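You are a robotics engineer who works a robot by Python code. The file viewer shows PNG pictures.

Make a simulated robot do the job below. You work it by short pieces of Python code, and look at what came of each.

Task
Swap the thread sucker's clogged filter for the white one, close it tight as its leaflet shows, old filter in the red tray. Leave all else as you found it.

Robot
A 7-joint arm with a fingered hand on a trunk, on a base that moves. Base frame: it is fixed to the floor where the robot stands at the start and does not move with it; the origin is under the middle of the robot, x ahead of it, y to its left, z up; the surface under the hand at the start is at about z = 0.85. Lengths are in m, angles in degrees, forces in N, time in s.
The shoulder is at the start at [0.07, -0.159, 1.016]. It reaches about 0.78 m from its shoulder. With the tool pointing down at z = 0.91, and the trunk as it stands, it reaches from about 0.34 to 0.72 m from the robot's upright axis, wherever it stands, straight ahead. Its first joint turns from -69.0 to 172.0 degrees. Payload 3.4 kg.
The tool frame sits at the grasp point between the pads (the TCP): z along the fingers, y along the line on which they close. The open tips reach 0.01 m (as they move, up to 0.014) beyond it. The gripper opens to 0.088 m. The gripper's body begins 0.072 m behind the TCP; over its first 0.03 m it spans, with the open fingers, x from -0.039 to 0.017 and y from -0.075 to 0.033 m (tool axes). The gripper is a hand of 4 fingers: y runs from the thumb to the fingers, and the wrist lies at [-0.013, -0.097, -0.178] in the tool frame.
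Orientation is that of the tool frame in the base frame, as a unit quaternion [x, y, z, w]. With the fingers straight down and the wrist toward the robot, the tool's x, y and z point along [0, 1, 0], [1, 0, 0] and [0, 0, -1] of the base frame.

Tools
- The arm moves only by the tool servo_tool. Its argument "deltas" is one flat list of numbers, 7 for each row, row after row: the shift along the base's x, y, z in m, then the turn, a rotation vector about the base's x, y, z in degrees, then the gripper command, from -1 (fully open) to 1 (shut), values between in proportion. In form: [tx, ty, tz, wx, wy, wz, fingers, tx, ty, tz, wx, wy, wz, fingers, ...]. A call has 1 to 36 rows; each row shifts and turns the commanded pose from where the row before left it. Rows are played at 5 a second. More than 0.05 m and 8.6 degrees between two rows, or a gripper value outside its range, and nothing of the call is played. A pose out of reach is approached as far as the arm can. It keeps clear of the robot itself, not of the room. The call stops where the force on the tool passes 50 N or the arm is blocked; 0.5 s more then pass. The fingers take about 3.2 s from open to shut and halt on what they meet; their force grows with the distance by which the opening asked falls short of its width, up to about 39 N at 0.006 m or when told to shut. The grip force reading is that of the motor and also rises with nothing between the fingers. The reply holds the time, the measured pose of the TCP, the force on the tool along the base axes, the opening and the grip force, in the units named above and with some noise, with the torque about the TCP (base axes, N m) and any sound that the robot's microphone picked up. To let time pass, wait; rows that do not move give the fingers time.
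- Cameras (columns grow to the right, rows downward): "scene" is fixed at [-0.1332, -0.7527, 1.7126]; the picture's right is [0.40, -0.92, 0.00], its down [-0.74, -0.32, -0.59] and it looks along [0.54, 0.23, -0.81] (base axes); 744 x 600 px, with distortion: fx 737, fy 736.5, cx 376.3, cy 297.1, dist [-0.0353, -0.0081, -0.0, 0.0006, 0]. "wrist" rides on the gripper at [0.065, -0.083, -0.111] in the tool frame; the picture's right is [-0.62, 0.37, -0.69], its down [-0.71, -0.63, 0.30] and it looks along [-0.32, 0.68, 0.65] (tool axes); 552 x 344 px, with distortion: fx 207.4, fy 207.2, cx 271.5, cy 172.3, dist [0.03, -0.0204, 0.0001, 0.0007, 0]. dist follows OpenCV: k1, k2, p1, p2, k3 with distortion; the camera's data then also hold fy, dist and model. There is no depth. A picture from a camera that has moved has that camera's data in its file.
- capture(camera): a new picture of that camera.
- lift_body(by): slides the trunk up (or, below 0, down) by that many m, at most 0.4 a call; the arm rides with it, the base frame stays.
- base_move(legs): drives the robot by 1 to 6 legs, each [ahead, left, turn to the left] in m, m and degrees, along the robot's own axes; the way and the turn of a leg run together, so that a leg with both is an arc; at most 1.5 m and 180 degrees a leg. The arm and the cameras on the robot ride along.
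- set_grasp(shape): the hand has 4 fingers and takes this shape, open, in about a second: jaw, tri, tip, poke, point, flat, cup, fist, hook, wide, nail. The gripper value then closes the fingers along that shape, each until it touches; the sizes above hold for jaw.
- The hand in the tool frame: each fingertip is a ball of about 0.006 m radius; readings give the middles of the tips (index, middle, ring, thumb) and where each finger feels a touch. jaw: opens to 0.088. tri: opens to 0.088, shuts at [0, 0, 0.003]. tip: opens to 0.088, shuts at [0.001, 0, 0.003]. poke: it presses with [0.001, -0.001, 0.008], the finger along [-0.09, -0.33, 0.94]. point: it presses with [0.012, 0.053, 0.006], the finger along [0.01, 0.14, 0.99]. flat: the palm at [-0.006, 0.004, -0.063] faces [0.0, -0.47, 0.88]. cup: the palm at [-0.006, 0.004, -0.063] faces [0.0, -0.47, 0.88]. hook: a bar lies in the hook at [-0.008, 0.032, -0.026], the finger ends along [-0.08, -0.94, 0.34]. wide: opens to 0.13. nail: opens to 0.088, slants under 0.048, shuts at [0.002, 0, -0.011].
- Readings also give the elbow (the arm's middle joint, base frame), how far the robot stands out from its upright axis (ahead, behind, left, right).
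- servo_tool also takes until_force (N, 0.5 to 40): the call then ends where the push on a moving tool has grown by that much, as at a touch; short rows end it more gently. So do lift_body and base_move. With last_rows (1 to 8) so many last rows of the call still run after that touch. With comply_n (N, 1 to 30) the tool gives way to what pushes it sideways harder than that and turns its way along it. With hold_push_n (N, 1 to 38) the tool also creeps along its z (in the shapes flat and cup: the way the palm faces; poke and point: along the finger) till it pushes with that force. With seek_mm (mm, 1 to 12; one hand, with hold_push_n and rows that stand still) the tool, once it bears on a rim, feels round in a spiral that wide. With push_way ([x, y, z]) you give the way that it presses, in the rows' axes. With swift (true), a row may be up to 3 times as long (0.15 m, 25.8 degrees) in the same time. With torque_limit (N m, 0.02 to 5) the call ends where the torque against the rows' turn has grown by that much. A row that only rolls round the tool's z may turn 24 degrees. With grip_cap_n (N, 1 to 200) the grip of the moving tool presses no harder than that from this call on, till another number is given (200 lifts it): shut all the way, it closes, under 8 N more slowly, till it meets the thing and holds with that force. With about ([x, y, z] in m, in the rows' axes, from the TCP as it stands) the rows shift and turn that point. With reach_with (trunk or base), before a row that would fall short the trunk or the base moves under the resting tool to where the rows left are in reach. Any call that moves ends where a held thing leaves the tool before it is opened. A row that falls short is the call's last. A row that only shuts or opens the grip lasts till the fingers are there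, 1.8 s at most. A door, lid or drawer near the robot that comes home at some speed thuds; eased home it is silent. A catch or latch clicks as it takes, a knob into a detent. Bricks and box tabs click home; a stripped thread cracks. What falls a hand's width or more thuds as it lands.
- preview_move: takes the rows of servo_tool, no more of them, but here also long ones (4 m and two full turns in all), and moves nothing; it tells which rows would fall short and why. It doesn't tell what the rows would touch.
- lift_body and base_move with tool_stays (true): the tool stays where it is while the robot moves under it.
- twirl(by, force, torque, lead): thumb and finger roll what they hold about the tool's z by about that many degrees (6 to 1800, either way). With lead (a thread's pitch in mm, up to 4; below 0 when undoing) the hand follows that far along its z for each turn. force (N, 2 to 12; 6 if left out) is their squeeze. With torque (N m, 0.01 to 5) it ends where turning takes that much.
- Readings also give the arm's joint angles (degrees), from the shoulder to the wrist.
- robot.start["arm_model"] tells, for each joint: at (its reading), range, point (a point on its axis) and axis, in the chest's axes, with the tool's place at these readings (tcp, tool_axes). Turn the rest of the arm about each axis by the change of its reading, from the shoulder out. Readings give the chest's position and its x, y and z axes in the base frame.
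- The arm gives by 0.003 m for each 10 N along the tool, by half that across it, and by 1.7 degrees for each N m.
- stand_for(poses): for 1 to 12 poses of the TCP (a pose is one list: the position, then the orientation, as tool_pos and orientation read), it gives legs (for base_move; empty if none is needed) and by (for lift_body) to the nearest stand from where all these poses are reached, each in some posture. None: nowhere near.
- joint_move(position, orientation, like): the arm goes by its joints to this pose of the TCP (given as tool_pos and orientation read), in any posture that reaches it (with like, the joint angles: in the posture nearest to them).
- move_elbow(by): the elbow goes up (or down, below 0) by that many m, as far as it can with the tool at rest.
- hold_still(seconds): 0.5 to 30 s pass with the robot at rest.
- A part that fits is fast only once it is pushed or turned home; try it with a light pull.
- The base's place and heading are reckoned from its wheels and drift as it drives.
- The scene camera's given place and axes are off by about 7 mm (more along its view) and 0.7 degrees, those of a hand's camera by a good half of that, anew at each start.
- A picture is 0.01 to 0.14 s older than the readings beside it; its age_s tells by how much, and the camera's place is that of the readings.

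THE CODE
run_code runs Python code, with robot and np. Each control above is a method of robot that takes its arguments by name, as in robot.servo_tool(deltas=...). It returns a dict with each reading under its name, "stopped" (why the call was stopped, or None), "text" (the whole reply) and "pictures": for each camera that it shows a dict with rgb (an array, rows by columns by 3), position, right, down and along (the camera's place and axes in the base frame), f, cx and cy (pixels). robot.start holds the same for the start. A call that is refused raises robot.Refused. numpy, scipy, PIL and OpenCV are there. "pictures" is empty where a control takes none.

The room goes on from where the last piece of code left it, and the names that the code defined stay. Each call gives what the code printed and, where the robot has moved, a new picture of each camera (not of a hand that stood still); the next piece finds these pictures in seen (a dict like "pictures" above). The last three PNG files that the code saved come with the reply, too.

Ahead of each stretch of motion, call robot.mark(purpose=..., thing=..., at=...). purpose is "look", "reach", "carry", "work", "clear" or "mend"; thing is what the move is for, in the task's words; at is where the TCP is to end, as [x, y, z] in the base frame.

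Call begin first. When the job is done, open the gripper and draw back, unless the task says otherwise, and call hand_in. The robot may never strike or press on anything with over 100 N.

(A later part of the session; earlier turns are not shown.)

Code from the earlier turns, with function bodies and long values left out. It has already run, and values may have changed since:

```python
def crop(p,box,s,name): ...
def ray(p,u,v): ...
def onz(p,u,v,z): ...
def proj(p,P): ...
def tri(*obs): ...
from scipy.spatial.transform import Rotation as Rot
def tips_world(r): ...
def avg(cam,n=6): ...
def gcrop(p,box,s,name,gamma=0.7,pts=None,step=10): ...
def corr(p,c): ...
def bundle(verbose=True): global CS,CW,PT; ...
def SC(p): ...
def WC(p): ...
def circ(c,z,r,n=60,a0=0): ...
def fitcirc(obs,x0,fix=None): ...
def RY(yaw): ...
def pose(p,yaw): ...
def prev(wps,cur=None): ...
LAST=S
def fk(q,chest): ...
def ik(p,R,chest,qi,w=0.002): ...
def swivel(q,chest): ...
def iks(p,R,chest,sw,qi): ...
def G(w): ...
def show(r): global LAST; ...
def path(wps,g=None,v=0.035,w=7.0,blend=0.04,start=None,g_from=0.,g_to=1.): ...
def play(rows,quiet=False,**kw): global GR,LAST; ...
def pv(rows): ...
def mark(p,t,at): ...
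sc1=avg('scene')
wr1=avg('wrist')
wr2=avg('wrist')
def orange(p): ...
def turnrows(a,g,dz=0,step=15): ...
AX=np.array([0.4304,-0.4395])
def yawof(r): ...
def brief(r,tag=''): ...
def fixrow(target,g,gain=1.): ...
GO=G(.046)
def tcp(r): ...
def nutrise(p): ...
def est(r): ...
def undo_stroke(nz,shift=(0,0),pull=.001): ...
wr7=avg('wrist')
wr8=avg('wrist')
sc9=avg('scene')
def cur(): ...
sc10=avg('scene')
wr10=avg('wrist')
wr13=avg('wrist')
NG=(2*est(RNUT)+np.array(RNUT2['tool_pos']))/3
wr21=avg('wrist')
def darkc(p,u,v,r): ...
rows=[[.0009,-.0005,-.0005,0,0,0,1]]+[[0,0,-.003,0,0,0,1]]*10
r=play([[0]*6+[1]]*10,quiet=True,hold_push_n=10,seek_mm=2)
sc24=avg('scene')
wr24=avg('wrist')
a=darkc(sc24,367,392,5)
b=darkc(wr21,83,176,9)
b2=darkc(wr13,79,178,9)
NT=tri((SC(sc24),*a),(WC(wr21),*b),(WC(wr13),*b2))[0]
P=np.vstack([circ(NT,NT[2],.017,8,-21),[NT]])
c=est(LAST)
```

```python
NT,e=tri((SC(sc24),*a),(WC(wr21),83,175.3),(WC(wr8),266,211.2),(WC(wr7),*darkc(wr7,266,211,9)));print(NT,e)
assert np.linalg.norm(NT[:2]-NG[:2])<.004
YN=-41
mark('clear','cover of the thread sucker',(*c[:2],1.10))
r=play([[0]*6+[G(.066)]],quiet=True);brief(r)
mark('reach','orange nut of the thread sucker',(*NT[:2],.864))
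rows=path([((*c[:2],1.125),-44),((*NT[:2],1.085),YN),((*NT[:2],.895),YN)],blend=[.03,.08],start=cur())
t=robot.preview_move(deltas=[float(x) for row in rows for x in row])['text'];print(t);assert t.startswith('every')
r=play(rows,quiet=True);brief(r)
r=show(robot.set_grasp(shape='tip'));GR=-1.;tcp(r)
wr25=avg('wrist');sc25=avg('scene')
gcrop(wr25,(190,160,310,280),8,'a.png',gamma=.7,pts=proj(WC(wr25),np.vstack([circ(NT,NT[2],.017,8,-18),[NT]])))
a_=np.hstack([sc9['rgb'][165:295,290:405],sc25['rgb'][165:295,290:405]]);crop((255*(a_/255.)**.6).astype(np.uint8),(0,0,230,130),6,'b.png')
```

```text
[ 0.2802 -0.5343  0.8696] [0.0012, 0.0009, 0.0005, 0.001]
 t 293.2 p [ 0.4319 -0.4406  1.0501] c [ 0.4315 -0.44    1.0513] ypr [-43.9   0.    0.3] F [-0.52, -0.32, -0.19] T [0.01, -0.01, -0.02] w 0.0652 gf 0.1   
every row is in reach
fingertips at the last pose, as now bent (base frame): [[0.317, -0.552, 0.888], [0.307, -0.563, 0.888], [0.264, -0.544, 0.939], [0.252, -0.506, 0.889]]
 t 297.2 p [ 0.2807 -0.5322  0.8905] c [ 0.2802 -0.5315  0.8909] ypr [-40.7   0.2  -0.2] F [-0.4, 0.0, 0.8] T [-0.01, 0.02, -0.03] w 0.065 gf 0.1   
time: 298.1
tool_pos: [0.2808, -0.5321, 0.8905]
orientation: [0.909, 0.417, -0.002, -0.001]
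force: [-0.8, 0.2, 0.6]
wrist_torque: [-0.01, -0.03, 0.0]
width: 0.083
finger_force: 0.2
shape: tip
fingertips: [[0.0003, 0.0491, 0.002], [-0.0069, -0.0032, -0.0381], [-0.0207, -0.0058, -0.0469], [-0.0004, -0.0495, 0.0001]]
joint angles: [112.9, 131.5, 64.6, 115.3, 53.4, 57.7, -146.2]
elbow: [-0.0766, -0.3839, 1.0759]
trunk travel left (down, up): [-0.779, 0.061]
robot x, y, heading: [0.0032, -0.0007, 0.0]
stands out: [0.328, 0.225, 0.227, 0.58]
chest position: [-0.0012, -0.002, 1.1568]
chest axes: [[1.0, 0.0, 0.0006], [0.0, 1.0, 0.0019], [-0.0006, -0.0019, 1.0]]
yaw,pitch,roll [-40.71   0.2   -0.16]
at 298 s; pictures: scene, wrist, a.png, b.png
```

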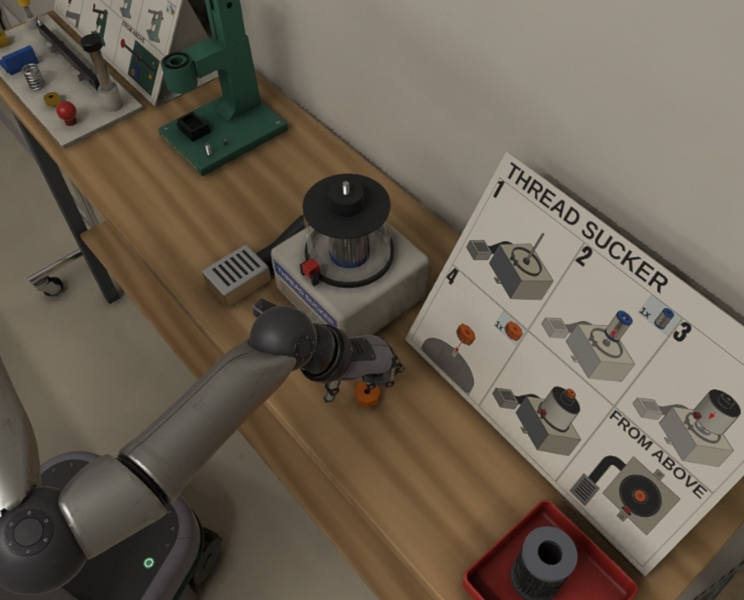

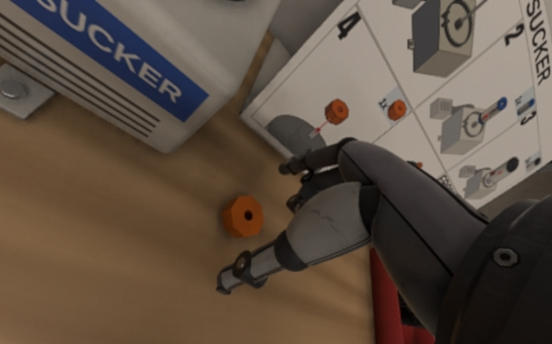

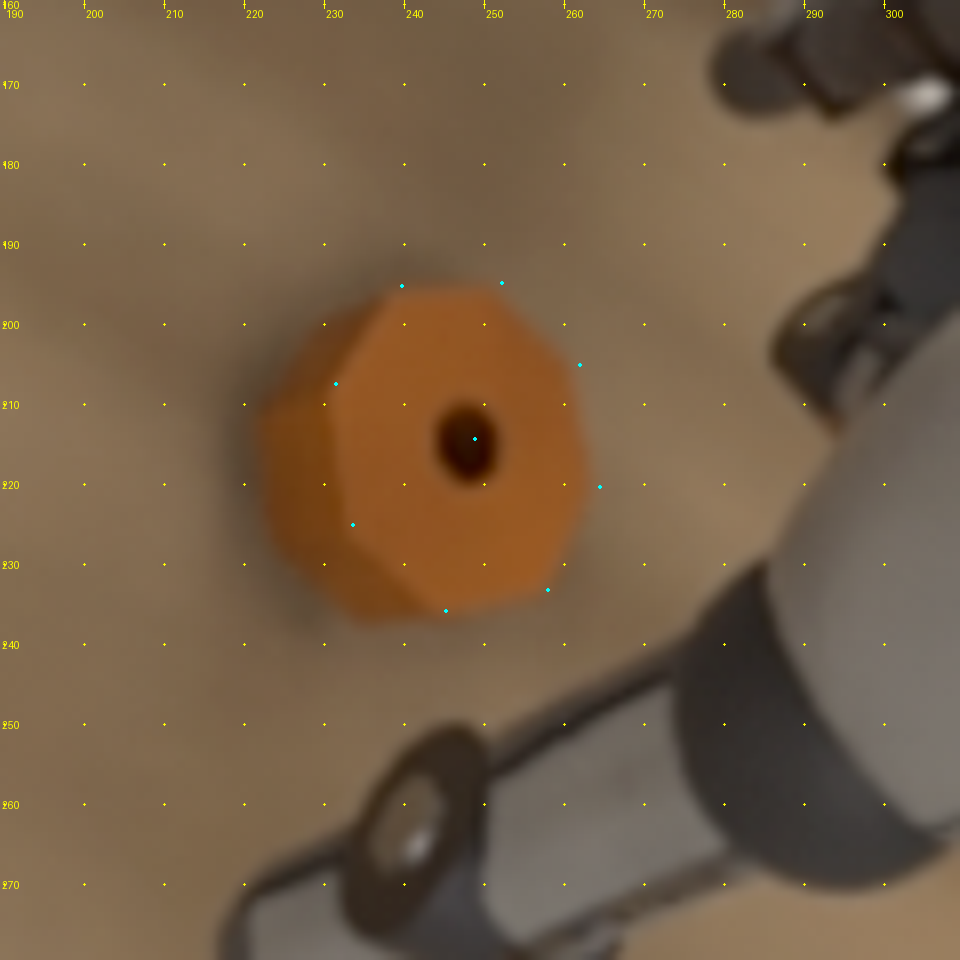

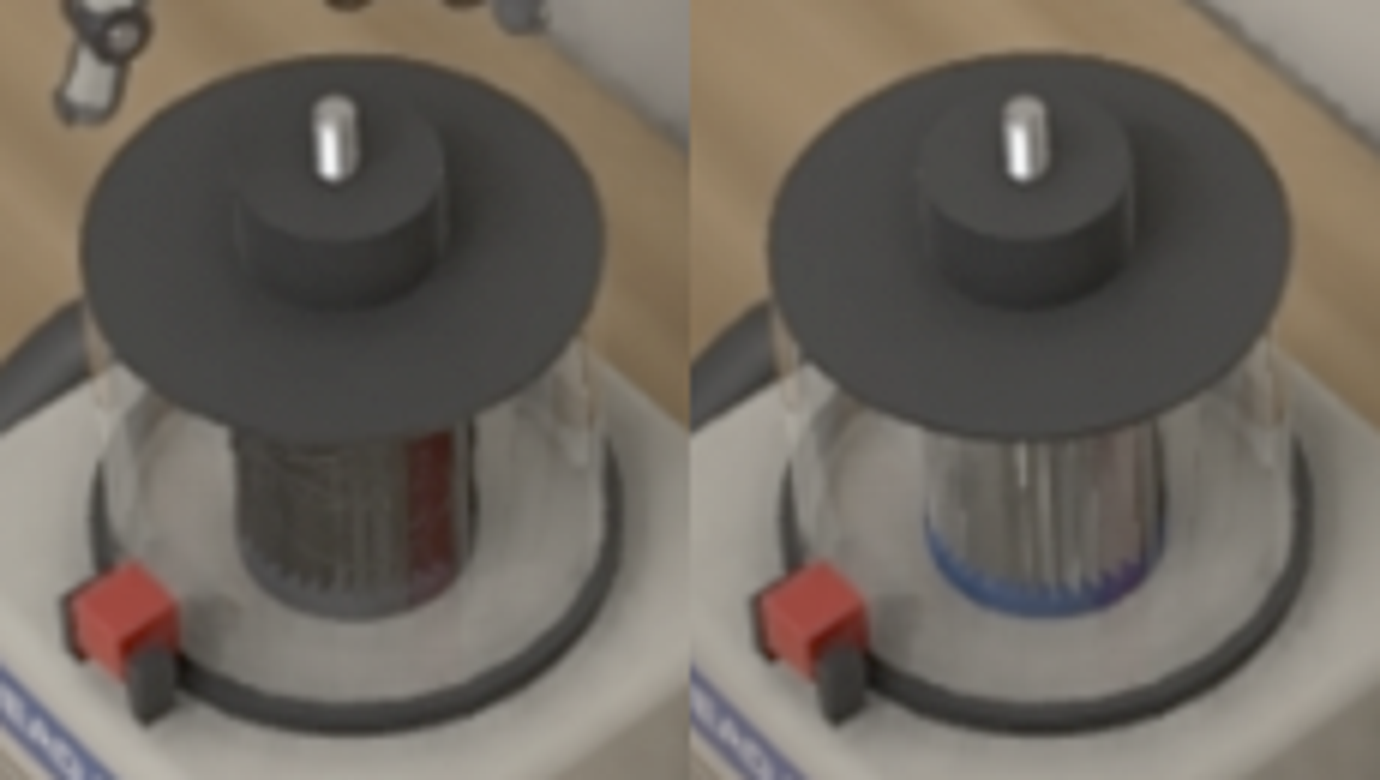

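```python
r=play(path([((.2803,-.5341,.8655),-40.3)],g=G(.044),v=.015,start=cur()),quiet=True);brief(r)
r=play([[0]*6+[1]],quiet=True,grip_cap_n=10);brief(r);RN2=LAST
t=r.get('touch');assert t and t[0] and t[3] and t[0][1]-t[3][1]>.028
wr26=avg('wrist')
c=est(LAST)
mark('carry','orange nut of the thread sucker',(*AX,1.079))
YS=-15
rows=path([((*c[:2],1.10),-40.3),((*AX,1.118),YS),((*AX,1.094),YS)],blend=[.10,.015],start=cur())
t=robot.preview_move(deltas=[float(x) for row in rows for x in row])['text'];print(t);assert t.startswith('every')
r=play(rows,quiet=True);brief(r);print(r['text'])
sc27=avg('scene');wr27=avg('wrist');z=est(r)[2]
P=np.vstack([circ(AX,z+.003,.017,8,YS+22.5),[[*AX,z+.003],[*AX,1.0735],[*AX,1.0595]],circ(AX,1.0345,.0558)])
gcrop(sc27,(310,135,390,225),11,'a.png',gamma=.6,pts=proj(SC(sc27),P))
gcrop(wr27,(140,150,320,305),7,'b.png',gamma=.6,pts=proj(WC(wr27),P))
```

```text
t 299.5 p [ 0.2816 -0.5356  0.8647] c [ 0.2818 -0.5363  0.8666] ypr [-40.4  -0.3  -0.4] F [0.3, 0.0, -0.1] T [0.01, -0.02, 0.0] w 0.0472 gf 3.8   
 t 301.1 p [ 0.2816 -0.5353  0.8645] c [ 0.2818 -0.5361  0.8664] ypr [-40.4  -0.3  -0.4] F [-0.09, 0.09, 0.09] T [0.0, 0.02, -0.02] w 0.0255 gf 9.7  [[0.0, 0.015, 0.0029], None, None, [0.0003, -0.0173, 0.0019]] 
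every row is in reach
fingertips at the last pose, as now bent (base frame): [[0.448, -0.443, 1.091], [0.426, -0.444, 1.139], [0.42, -0.457, 1.145], [0.411, -0.433, 1.092]]
 t 304.4 p [ 0.4307 -0.4402  1.0953] c [ 0.4298 -0.4398  1.0968] ypr [-14.9  -0.1   0.5] F [0.8, 0.4, 0.0] T [-0.02, -0.05, 0.01] w 0.0243 gf 10.1  [[0.0007, 0.0155, 0.0031], None, None, [-0.0007, -0.0173, 0.0023]] 
time: 304.4
tool_pos: [0.4307, -0.4402, 1.0953]
orientation: [0.793, 0.61, 0.004, -0.002]
force: [0.8, 0.4, 0.0]
wrist_torque: [-0.02, -0.05, 0.01]
width: 0.0243
finger_force: 10.1
shape: tip
fingertips: [[0.0004, 0.0187, 0.0027], [-0.0071, -0.002, -0.0489], [-0.0205, -0.0033, -0.0545], [-0.0009, -0.0215, 0.0013]]
touch: [[0.0007, 0.0155, 0.0031], -, -, [-0.0007, -0.0173, 0.0023]]
joint angles: [112.4, 96.8, 91.7, 105.0, 79.9, 79.4, -157.7]
elbow: [0.0613, -0.4398, 1.1542]
joints allow a turn about the tool's z of: [70.0, -10.0]
trunk travel left (down, up): [-0.779, 0.061]
robot x, y, heading: [0.0032, -0.0007, 0.0]
stands out: [0.47, 0.225, 0.227, 0.502]
chest position: [-0.0007, -0.0022, 1.1566]
chest axes: [[1.0, 0.0, 0.0002], [0.0, 1.0, 0.002], [-0.0002, -0.002, 1.0]]
at 304 s; pictures: scene, wrist, a.png, b.png
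```

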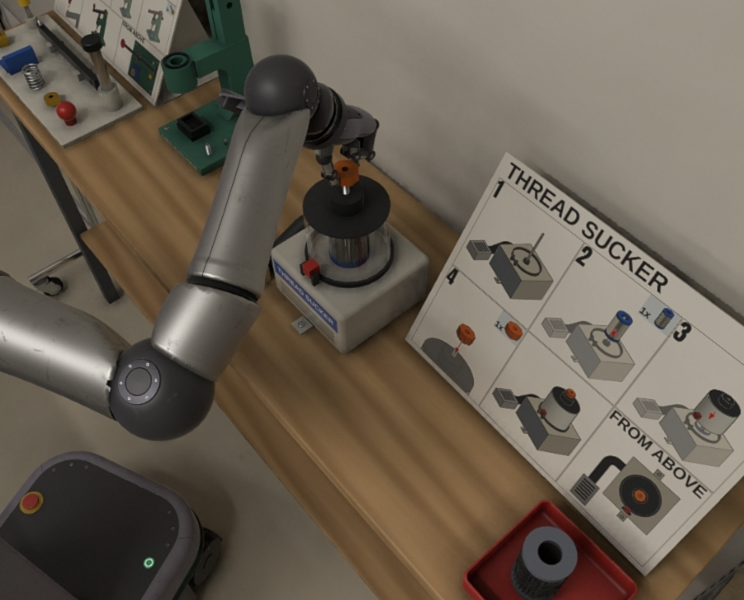

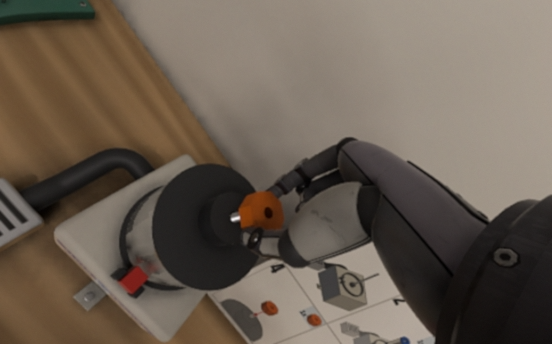

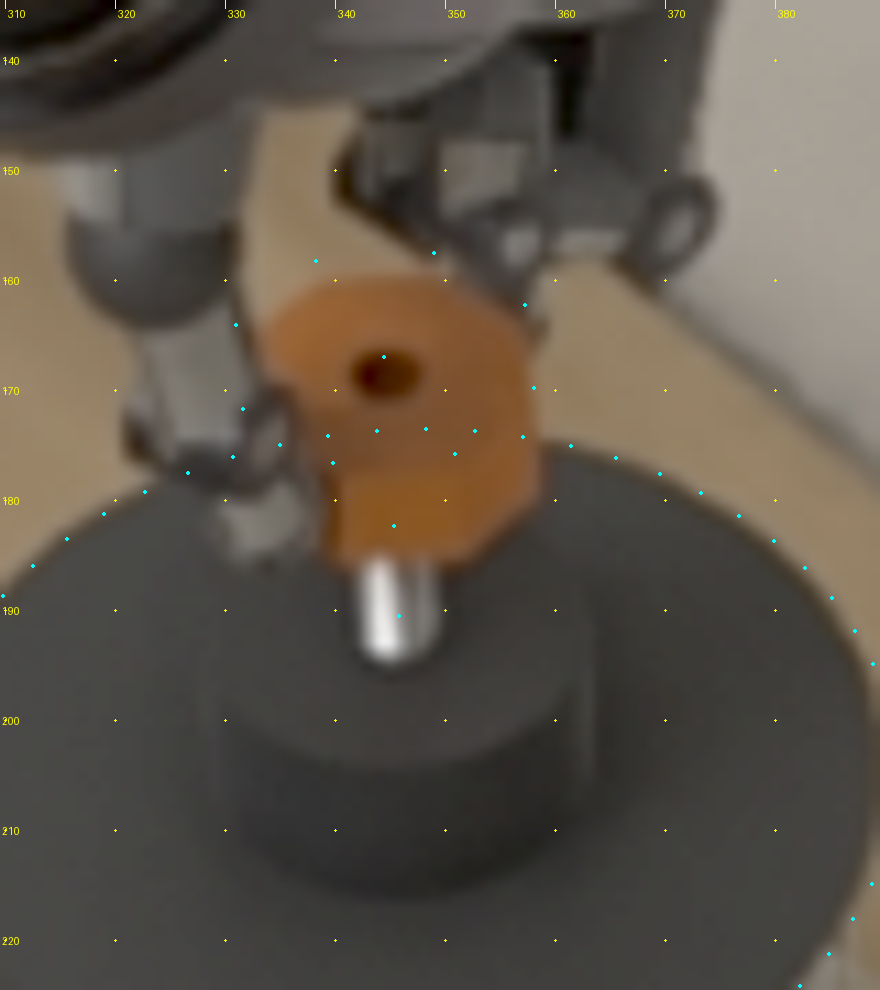

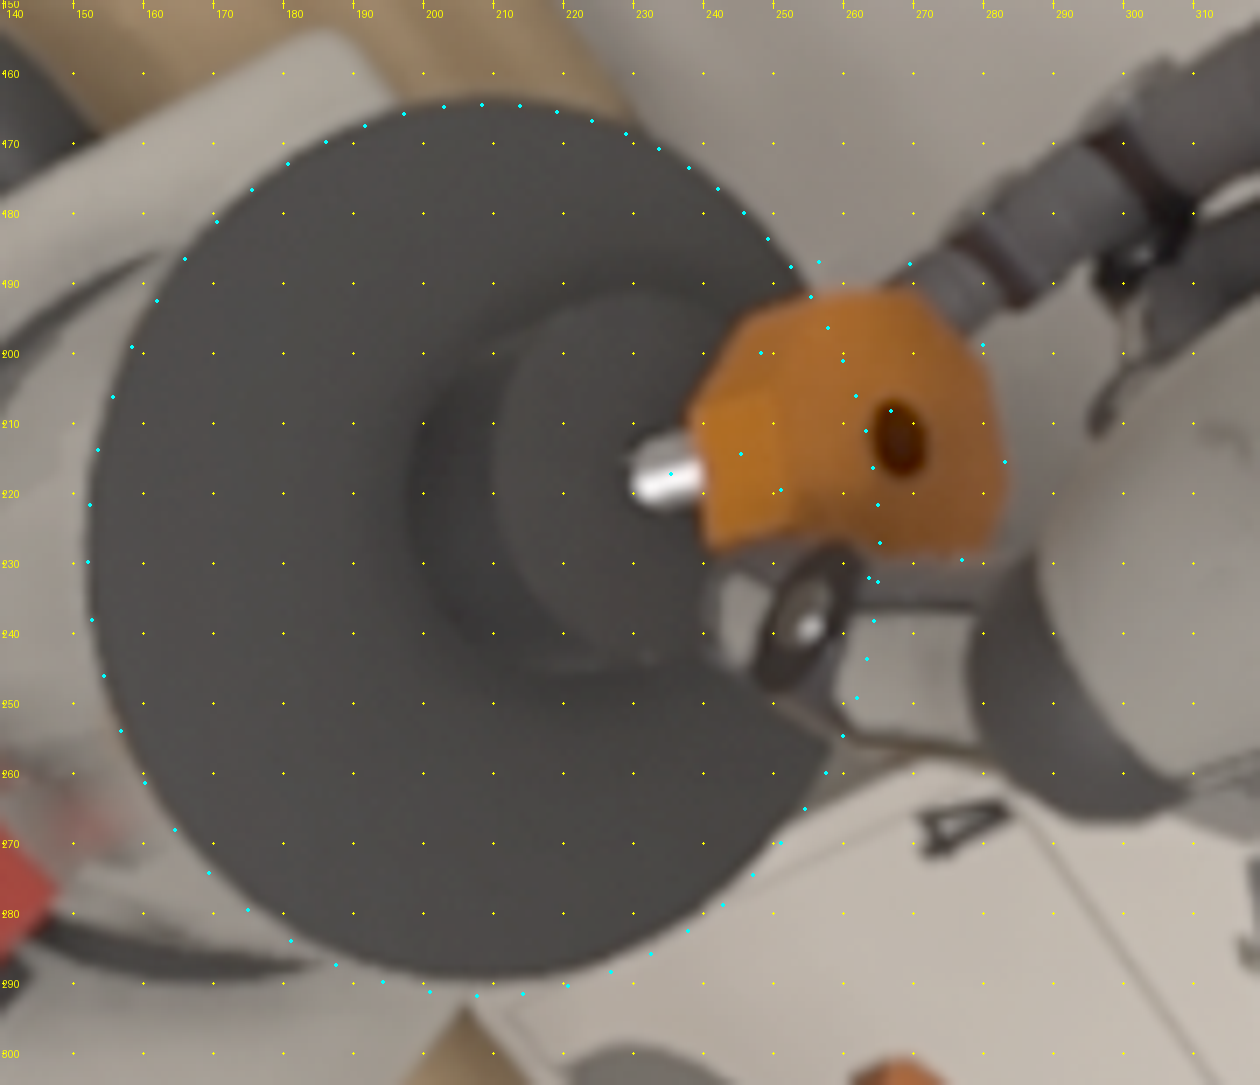

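```python
a=darkc(sc27,345,169,5);b=darkc(wr27,268,212,9);print(a,b)
N1=tri((SC(sc27),*a),(WC(wr27),b[0]+.4,b[1]+1.0));print(N1)
print('ref',tri((SC(sc1),345.1,181.5),(WC(wr1),242.4,216.7),(WC(wr2),269.7,208.3)))
for A in (90,135,180):
    print(A);pv([[0,0,-.016,0,0,0,1]]+turnrows(-A,1,step=18)+turnrows(A,0,step=18)+turnrows(-A,1,step=18))
print(onz(SC(sc27),506,153,1.10),tri((SC(sc27),506,153),(WC(wr24),392,122)))
```

```text
(np.float64(344.32357723577235), np.float64(168.669918699187)) (np.float64(267.9904229848364), np.float64(212.7980845969673))
(array([ 0.4266, -0.4413,  1.1002]), [0.0, 0.0])
ref (array([ 0.43  , -0.4394,  1.0752]), [0.0, 0.0004, 0.0004])
90
every row is in reach
fingertips at the last pose, as now bent (base frame): [[0.426, -0.455, 1.075], [0.425, -0.434, 1.127], [0.412, -0.429, 1.133], [0.435, -0.417, 1.076]]
135
every row is in reach
fingertips at the last pose, as now bent (base frame): [[0.415, -0.447, 1.075], [0.429, -0.431, 1.127], [0.424, -0.418, 1.133], [0.449, -0.427, 1.076]]
180
would fall short: row 22, 23, 24, 25 (row 22: joint 1, 5 at its end (1 is at the shoulder); short by 0.002 m and 12.0 degrees; another posture of the arm reaches the last pose; with reach_with the robot looks for a place from which the rows are in reach)
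fingertips at the last pose, as now bent (base frame): [[0.414, -0.433, 1.075], [0.435, -0.432, 1.127], [0.44, -0.418, 1.133], [0.452, -0.442, 1.076]]
[ 0.5313 -0.6068  1.1   ] (array([ 0.5169, -0.6099,  1.1137]), [0.0005, 0.0005])
at 304 s; pictures: scene, wrist
```

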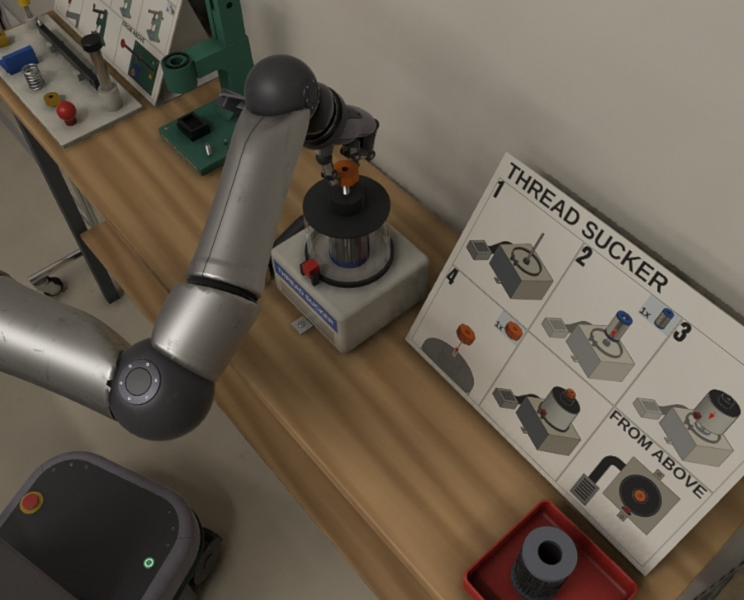

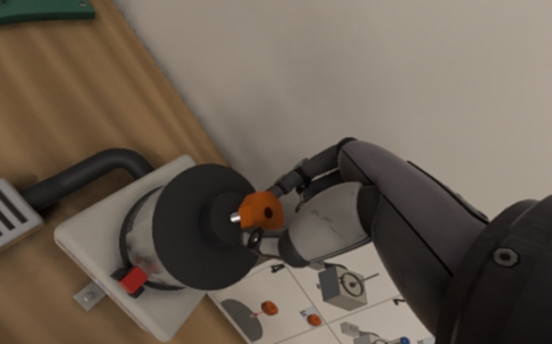

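```python
rows=[[.002,.001,-.002,0,0,0,1],[.0014,.0008,-.002,0,0,0,1]]+[[0,0,-.002,0,0,0,1]]*10
r=play(rows,quiet=True,until_force=3);brief(r)
sc28=avg('scene');wr28=avg('wrist');z=est(r)[2]
P=np.vstack([circ(AX,z+.004,.017,8,YS+22.5),[[*AX,z+.004],[*AX,1.0735],[*AX,1.0595]],circ(AX,1.0345,.0558)])
gcrop(sc28,(310,135,390,225),11,'a.png',gamma=.6,pts=proj(SC(sc28),P))
gcrop(wr28,(140,150,320,305),7,'b.png',gamma=.6,pts=proj(WC(wr28),P))
```

```text
t 306.1 p [ 0.4356 -0.4371  1.0874] c [ 0.4352 -0.437   1.0887] ypr [-15.    0.1   0.5] F [0.4, 1.1, 0.3] T [0.03, -0.04, -0.04] w 0.0252 gf 10.2 stopped in row 6: the force on the tool changed by as much as was asked; the commanded pose now lies on the row's line, as far along as the tool got [[-0.001, 0.0152, 0.003], None, None, [-0.0002, -0.0167, 0.0023]]
at 306 s; pictures: scene, wrist, a.png, b.png
```

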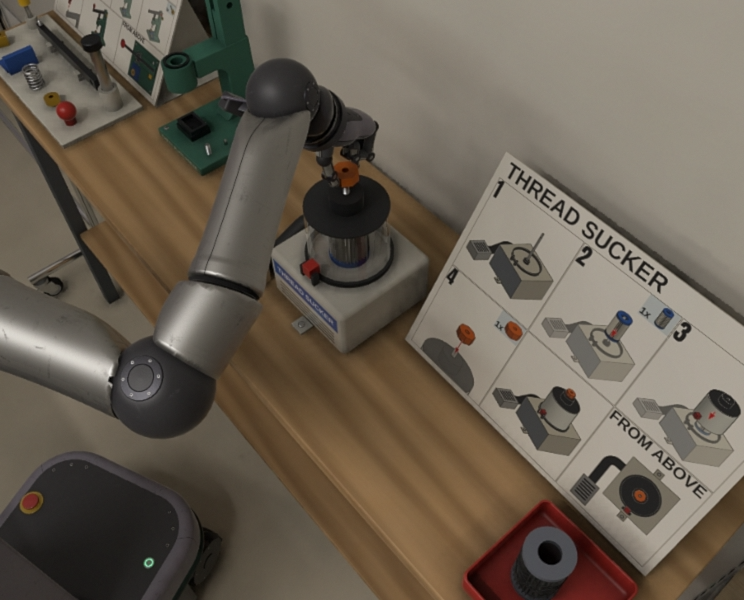

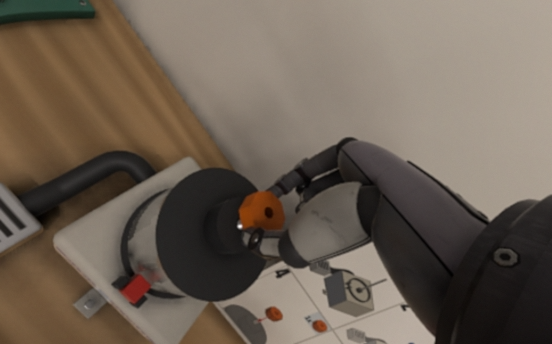

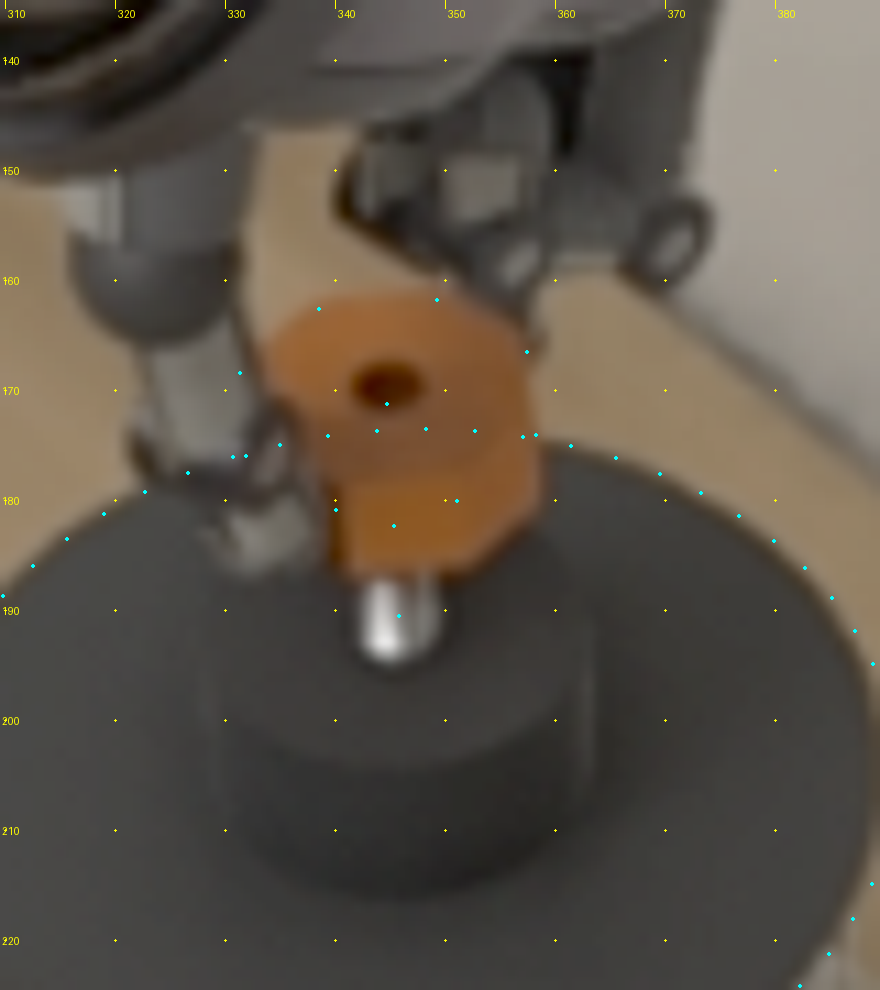

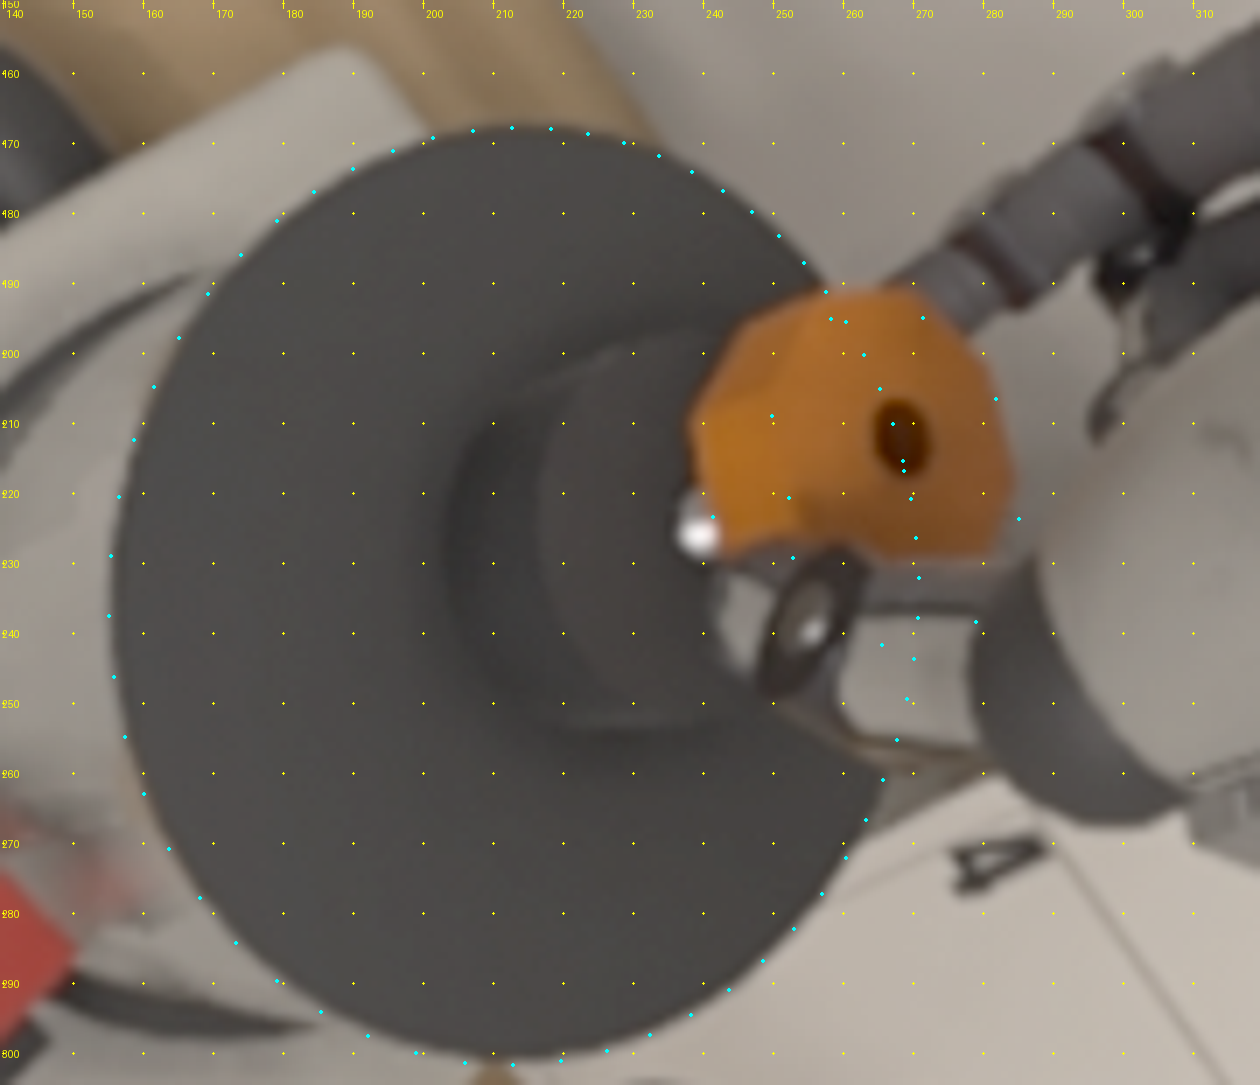

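```python
def nutpos(sc,wr,v=170):
    a=darkc(sc,345,v,6);b=darkc(wr,268,212,10)
    return tri((SC(sc),a[0]+.2,a[1]),(WC(wr),b[0]+.2,b[1]-.3))
N2=nutpos(sc28,wr28);print(N2)
d=np.array([.4301,-.4394])-N2[0][:2];print(d)
assert np.linalg.norm(d)<.0035
rows=[[*(d*.85),0,0,0,0,1],[0,0,0,0,0,0,1]]+[[0,0,-.0015,0,0,0,1]]*10
r=play(rows,quiet=True,until_force=3);brief(r)
sc29=avg('scene');wr29=avg('wrist');z=est(r)[2];print(nutpos(sc29,wr29,int(proj(SC(sc29),[*AX,z+.004])[0,1])))
P=np.vstack([circ(AX,z+.004,.017,8,YS+22.5),[[*AX,z+.004],[*AX,1.0735],[*AX,1.0595]],circ(AX,1.0345,.0558)])
gcrop(sc29,(310,135,390,225),11,'a.png',gamma=.6,pts=proj(SC(sc29),P))
gcrop(wr29,(140,150,320,305),7,'b.png',gamma=.6,pts=proj(WC(wr29),P))
```

```text
(array([ 0.4332, -0.4385,  1.0919]), [0.0003, 0.0003])
[-0.0031 -0.0009]
 t 308.7 p [ 0.4327 -0.4392  1.0772] c [ 0.4319 -0.4382  1.0792] ypr [-15.   -0.1   0.5] F [0.6, -2.1, 0.6] T [-0.02, -0.02, 0.01] w 0.0248 gf 10.4 stopped in row 11: the force on the tool changed by as much as was asked; the commanded pose now lies on the row's line, as far along as the tool got [[-0.0001, 0.015, 0.0033], None, None, [-0.0012, -0.0168, 0.0021]] 
(array([ 0.4293, -0.4401,  1.0813]), [0.0003, 0.0003])
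at 309 s; pictures: scene, wrist, a.png, b.png
```

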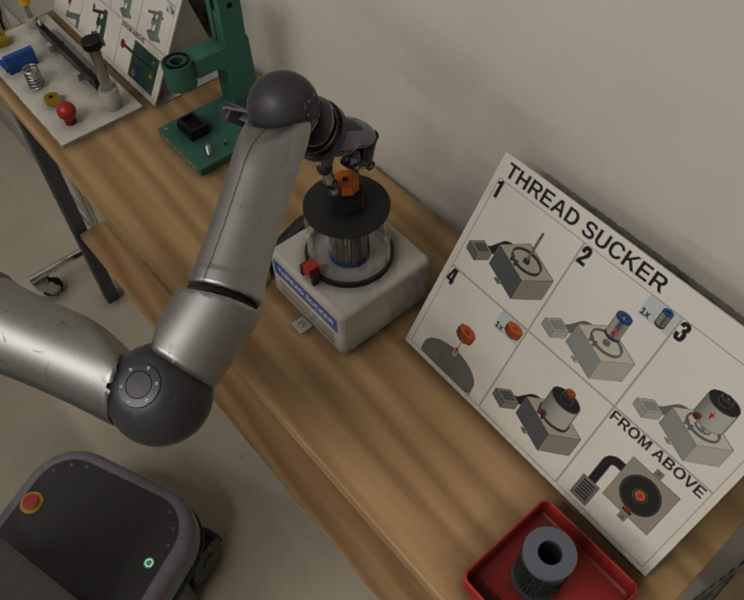

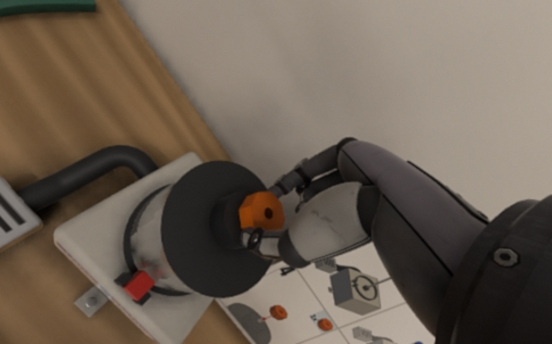

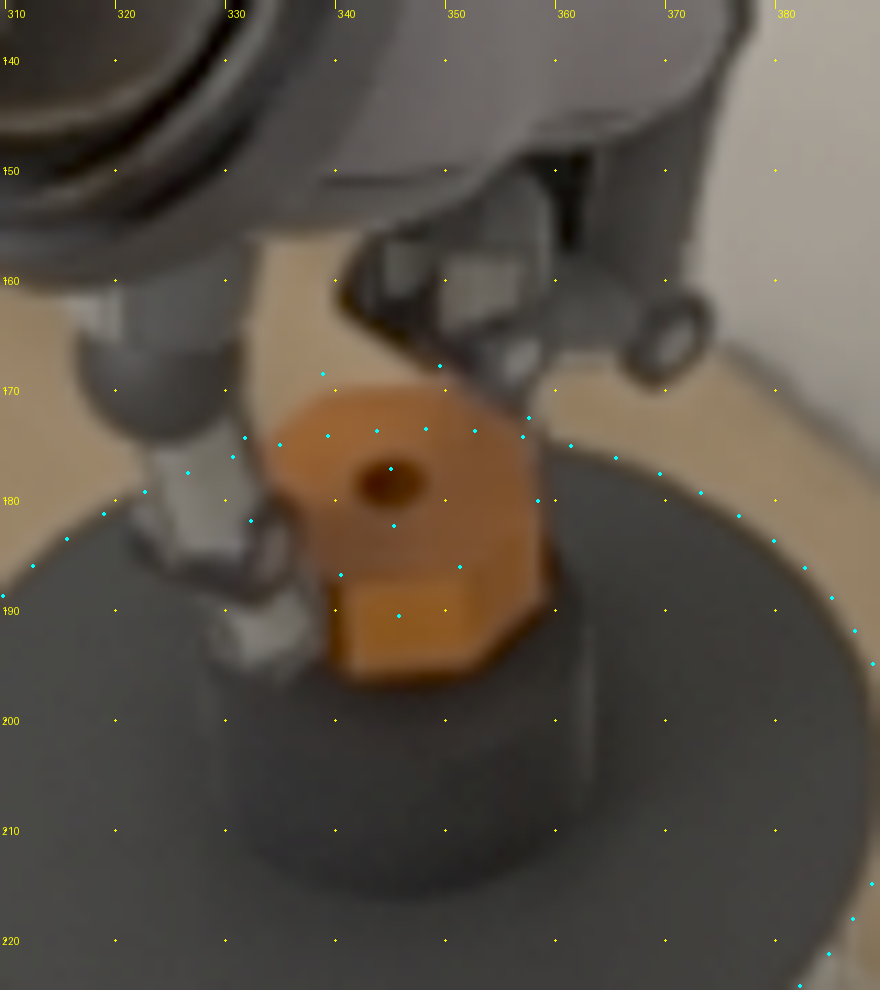

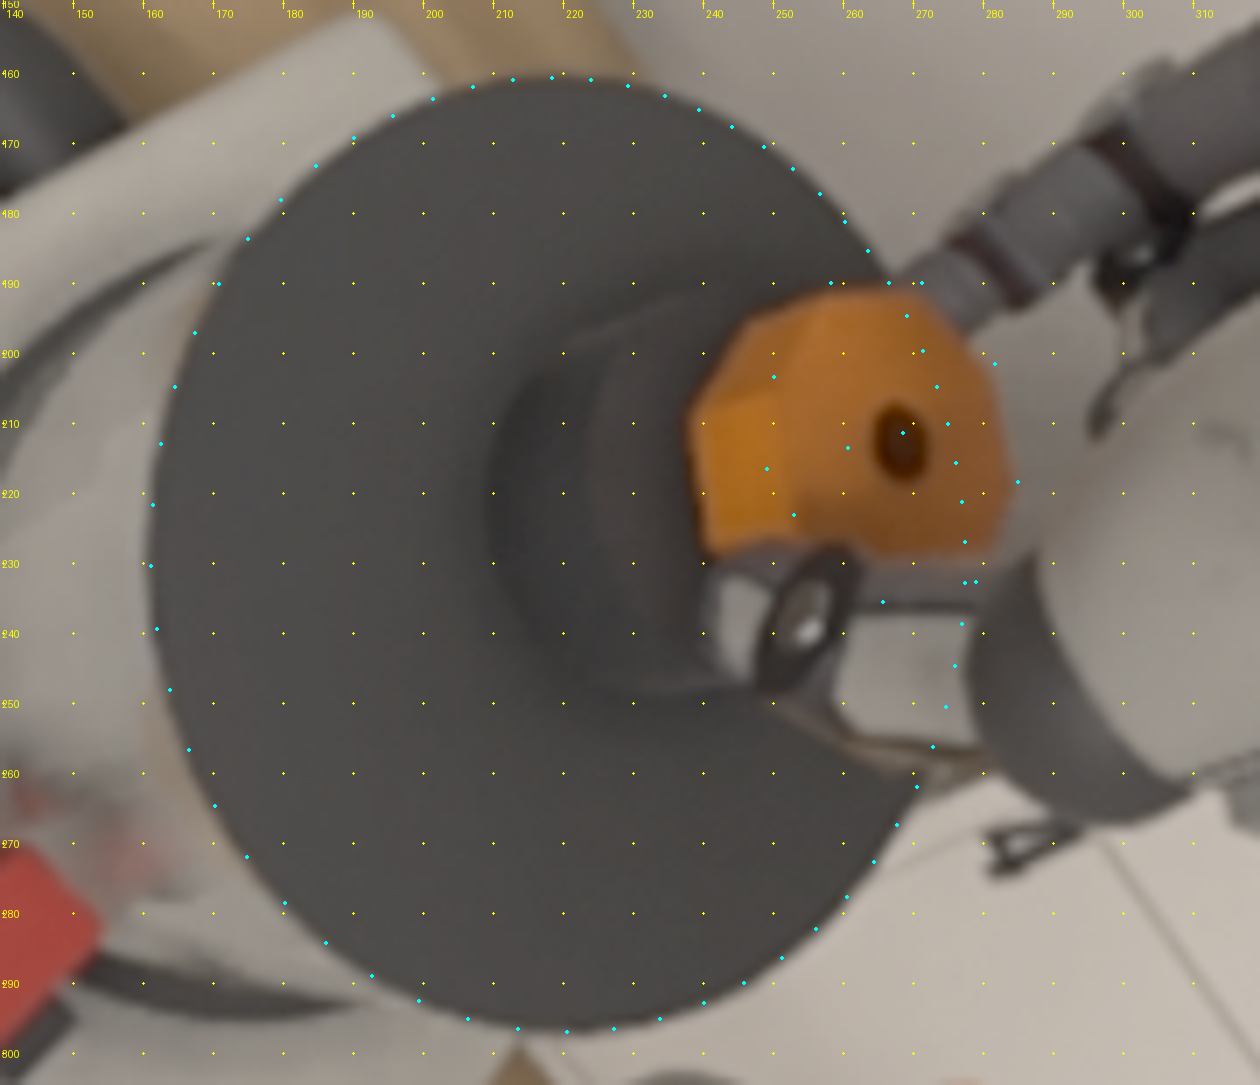

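```python
mark('work','orange nut of the thread sucker',(*AX,1.072))
off=np.array([.4301,-.4394])-est(LAST)[:2];print(off)
rows=turnrows(-135,1,dz=-.001,step=14)
o=np.array([*off,0]);
for row in rows:
    o2=Rot.from_euler('z',row[5],degrees=True).apply(o);row[0],row[1]=(o-o2)[:2];o=o2
r=play(rows,quiet=True,torque_limit=.2);brief(r);print(r['text'])
```

```text
[-0.0022 -0.0007]
 t 311.5 p [ 0.431  -0.4416  1.0769] c [ 0.4307 -0.4417  1.0782] ypr [-149.6   -0.1    0.3] F [1.1, -1.5, 0.4] T [0.03, -0.01, 0.09] w 0.0244 gf 9.8  [[0.0001, 0.0154, 0.0042], None, None, [-0.0001, -0.0175, 0.002]] 
time: 311.5
tool_pos: [0.431, -0.4416, 1.0769]
orientation: [0.868, -0.497, 0.002, 0.002]
force: [1.1, -1.5, 0.4]
wrist_torque: [0.03, -0.01, 0.09]
width: 0.0244
finger_force: 9.8
shape: tip
fingertips: [[-0.0004, 0.018, 0.0036], [-0.0071, -0.002, -0.0489], [-0.0205, -0.0033, -0.0545], [0.0007, -0.0209, 0.0034]]
touch: [[0.0001, 0.0154, 0.0042], -, -, [-0.0001, -0.0175, 0.002]]
joint angles: [137.0, 51.8, 31.9, 71.1, 103.2, 116.2, -30.2]
elbow: [0.2165, -0.3681, 1.2716]
joints allow a turn about the tool's z of: [50.0, -140.0]
trunk travel left (down, up): [-0.779, 0.061]
robot x, y, heading: [0.0032, -0.0007, 0.0]
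stands out: [0.567, 0.225, 0.226, 0.473]
chest position: [0.0017, -0.0021, 1.1548]
chest axes: [[1.0, 0.0, -0.0009], [0.0, 1.0, 0.0022], [0.0009, -0.0022, 1.0]]
at 311 s; pictures: scene, wrist
```

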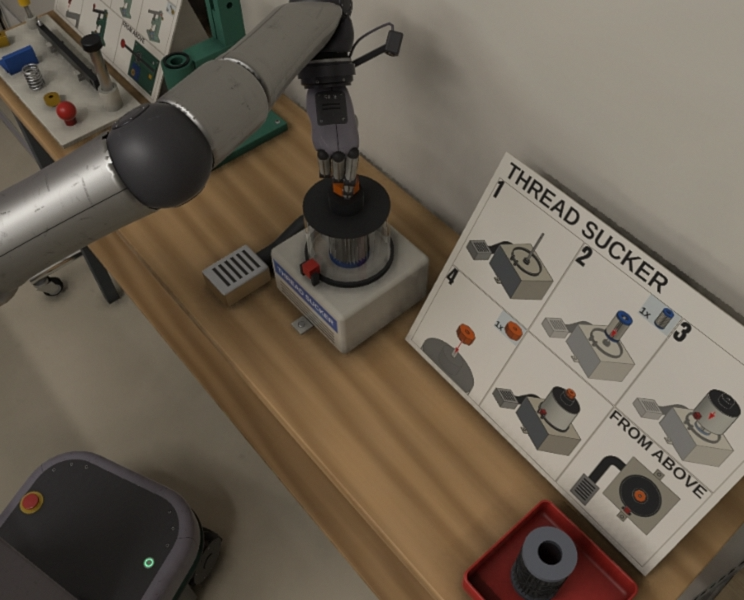

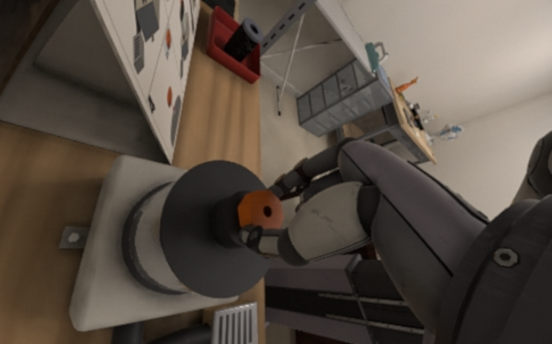

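```python
AXN=np.array([.4305,-.4396])
def hole_v(p):
    o=p['rgb'][172:186,340:351,0].astype(float);w=np.clip((np.median(o)+o.min())/2-o,0,None)
    return 172+(w.sum(1)*np.arange(14)).sum()/w.sum()
def bottom_v(p,c0=343,c1=350):
    o=orange(p)[178:204,c0:c1].mean(1);i=len(o)-1
    while o[i]<30:i-=1
    h=(o[i-4:i-2].mean()+4)/2;i=len(o)-1
    while o[i]<h:i-=1
    return 178+i+(o[i]-h)/(o[i]-o[i+1])
print('start',hole_v(sc29),bottom_v(sc29))
def ok(rows):
    t=robot.preview_move(deltas=[float(x) for row in rows for x in row])['text']
    if not t.startswith('every'): print(t)
    return t.startswith('every')
def do_stroke(nz,back=135,fwd=135,tl=.2,cap=None):
    e=np.array([*AXN,nz-.0035])-est(LAST)
    rows=[[0]*6+[GO]]+turnrows(back,GO,step=16);rows[1][:3]=list(.5*e)
    f=turnrows(-fwd,1,dz=-.0007*fwd/135,step=16)
    assert ok(rows+f)
    r=play(rows+[[0]*6+[1]],quiet=True,**({'grip_cap_n':cap} if cap else {}));tcp(r)
    t=r.get('touch')
    assert not r['stopped'] and t and t[0] and t[3] and t[0][1]-t[3][1]>.028,r['text']
    p=avg('scene',4);print('hole %.2f bottom %.2f'%(hole_v(p),bottom_v(p)),'yaw',yawof(r)[0].round(1),est(r),r['joint angles'])
    r=play(f,quiet=True,torque_limit=tl);brief(r)
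    return p,r
NZ=1.0803-.0005
for i in range(3):
    p,r=do_stroke(NZ);NZ-=.00047
    if r['stopped']:break
gcrop(p,(315,150,385,220),12,'a.png',gamma=.6)
```

```text
start 178.68359375 195.5106707317073
hole 178.45 bottom 195.72 yaw -14.7 [ 0.4283 -0.439   1.0758] [151.5, 100.9, 54.6, 107.1, 73.9, 82.8, -158.6]
 t 319.9 p [ 0.4308 -0.4403  1.0762] c [ 0.4307 -0.4416  1.0764] ypr [-149.8   -0.1    0.3] F [6.5, -1.6, 0.7] T [0.02, 0.0, 0.03] w 0.0247 gf 10.0  [[0.0, 0.0157, 0.0029], None, None, [0.0003, -0.0159, 0.0025]] 
hole 176.51 bottom 196.00 yaw -14.6 [ 0.4278 -0.4375  1.0741] [150.2, 101.0, 55.5, 107.5, 73.7, 82.5, -158.4]
 t 328.6 p [ 0.4308 -0.4392  1.0735] c [ 0.4306 -0.4389  1.0737] ypr [-150.    -0.3    0.7] F [7.0, -2.5, 2.0] T [-0.02, -0.07, 0.07] w 0.0275 gf 10.3  [[0.0004, 0.0161, 0.0037], None, None, [0.0026, -0.0147, 0.0037]] 
hole 176.56 bottom 196.21 yaw -15.0 [ 0.4281 -0.4388  1.0757] [148.5, 100.8, 57.2, 107.6, 73.8, 82.4, -158.1]
 t 337.4 p [ 0.4307 -0.4385  1.0741] c [ 0.4306 -0.4403  1.0762] ypr [-149.9   -0.3    0.3] F [7.2, -0.6, 0.3] T [0.0, -0.07, 0.01] w 0.0278 gf 9.6  [[0.0015, 0.016, 0.0031], None, None, [0.0009, -0.0152, 0.0032]]
at 337 s; pictures: scene, wrist, a.png
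```

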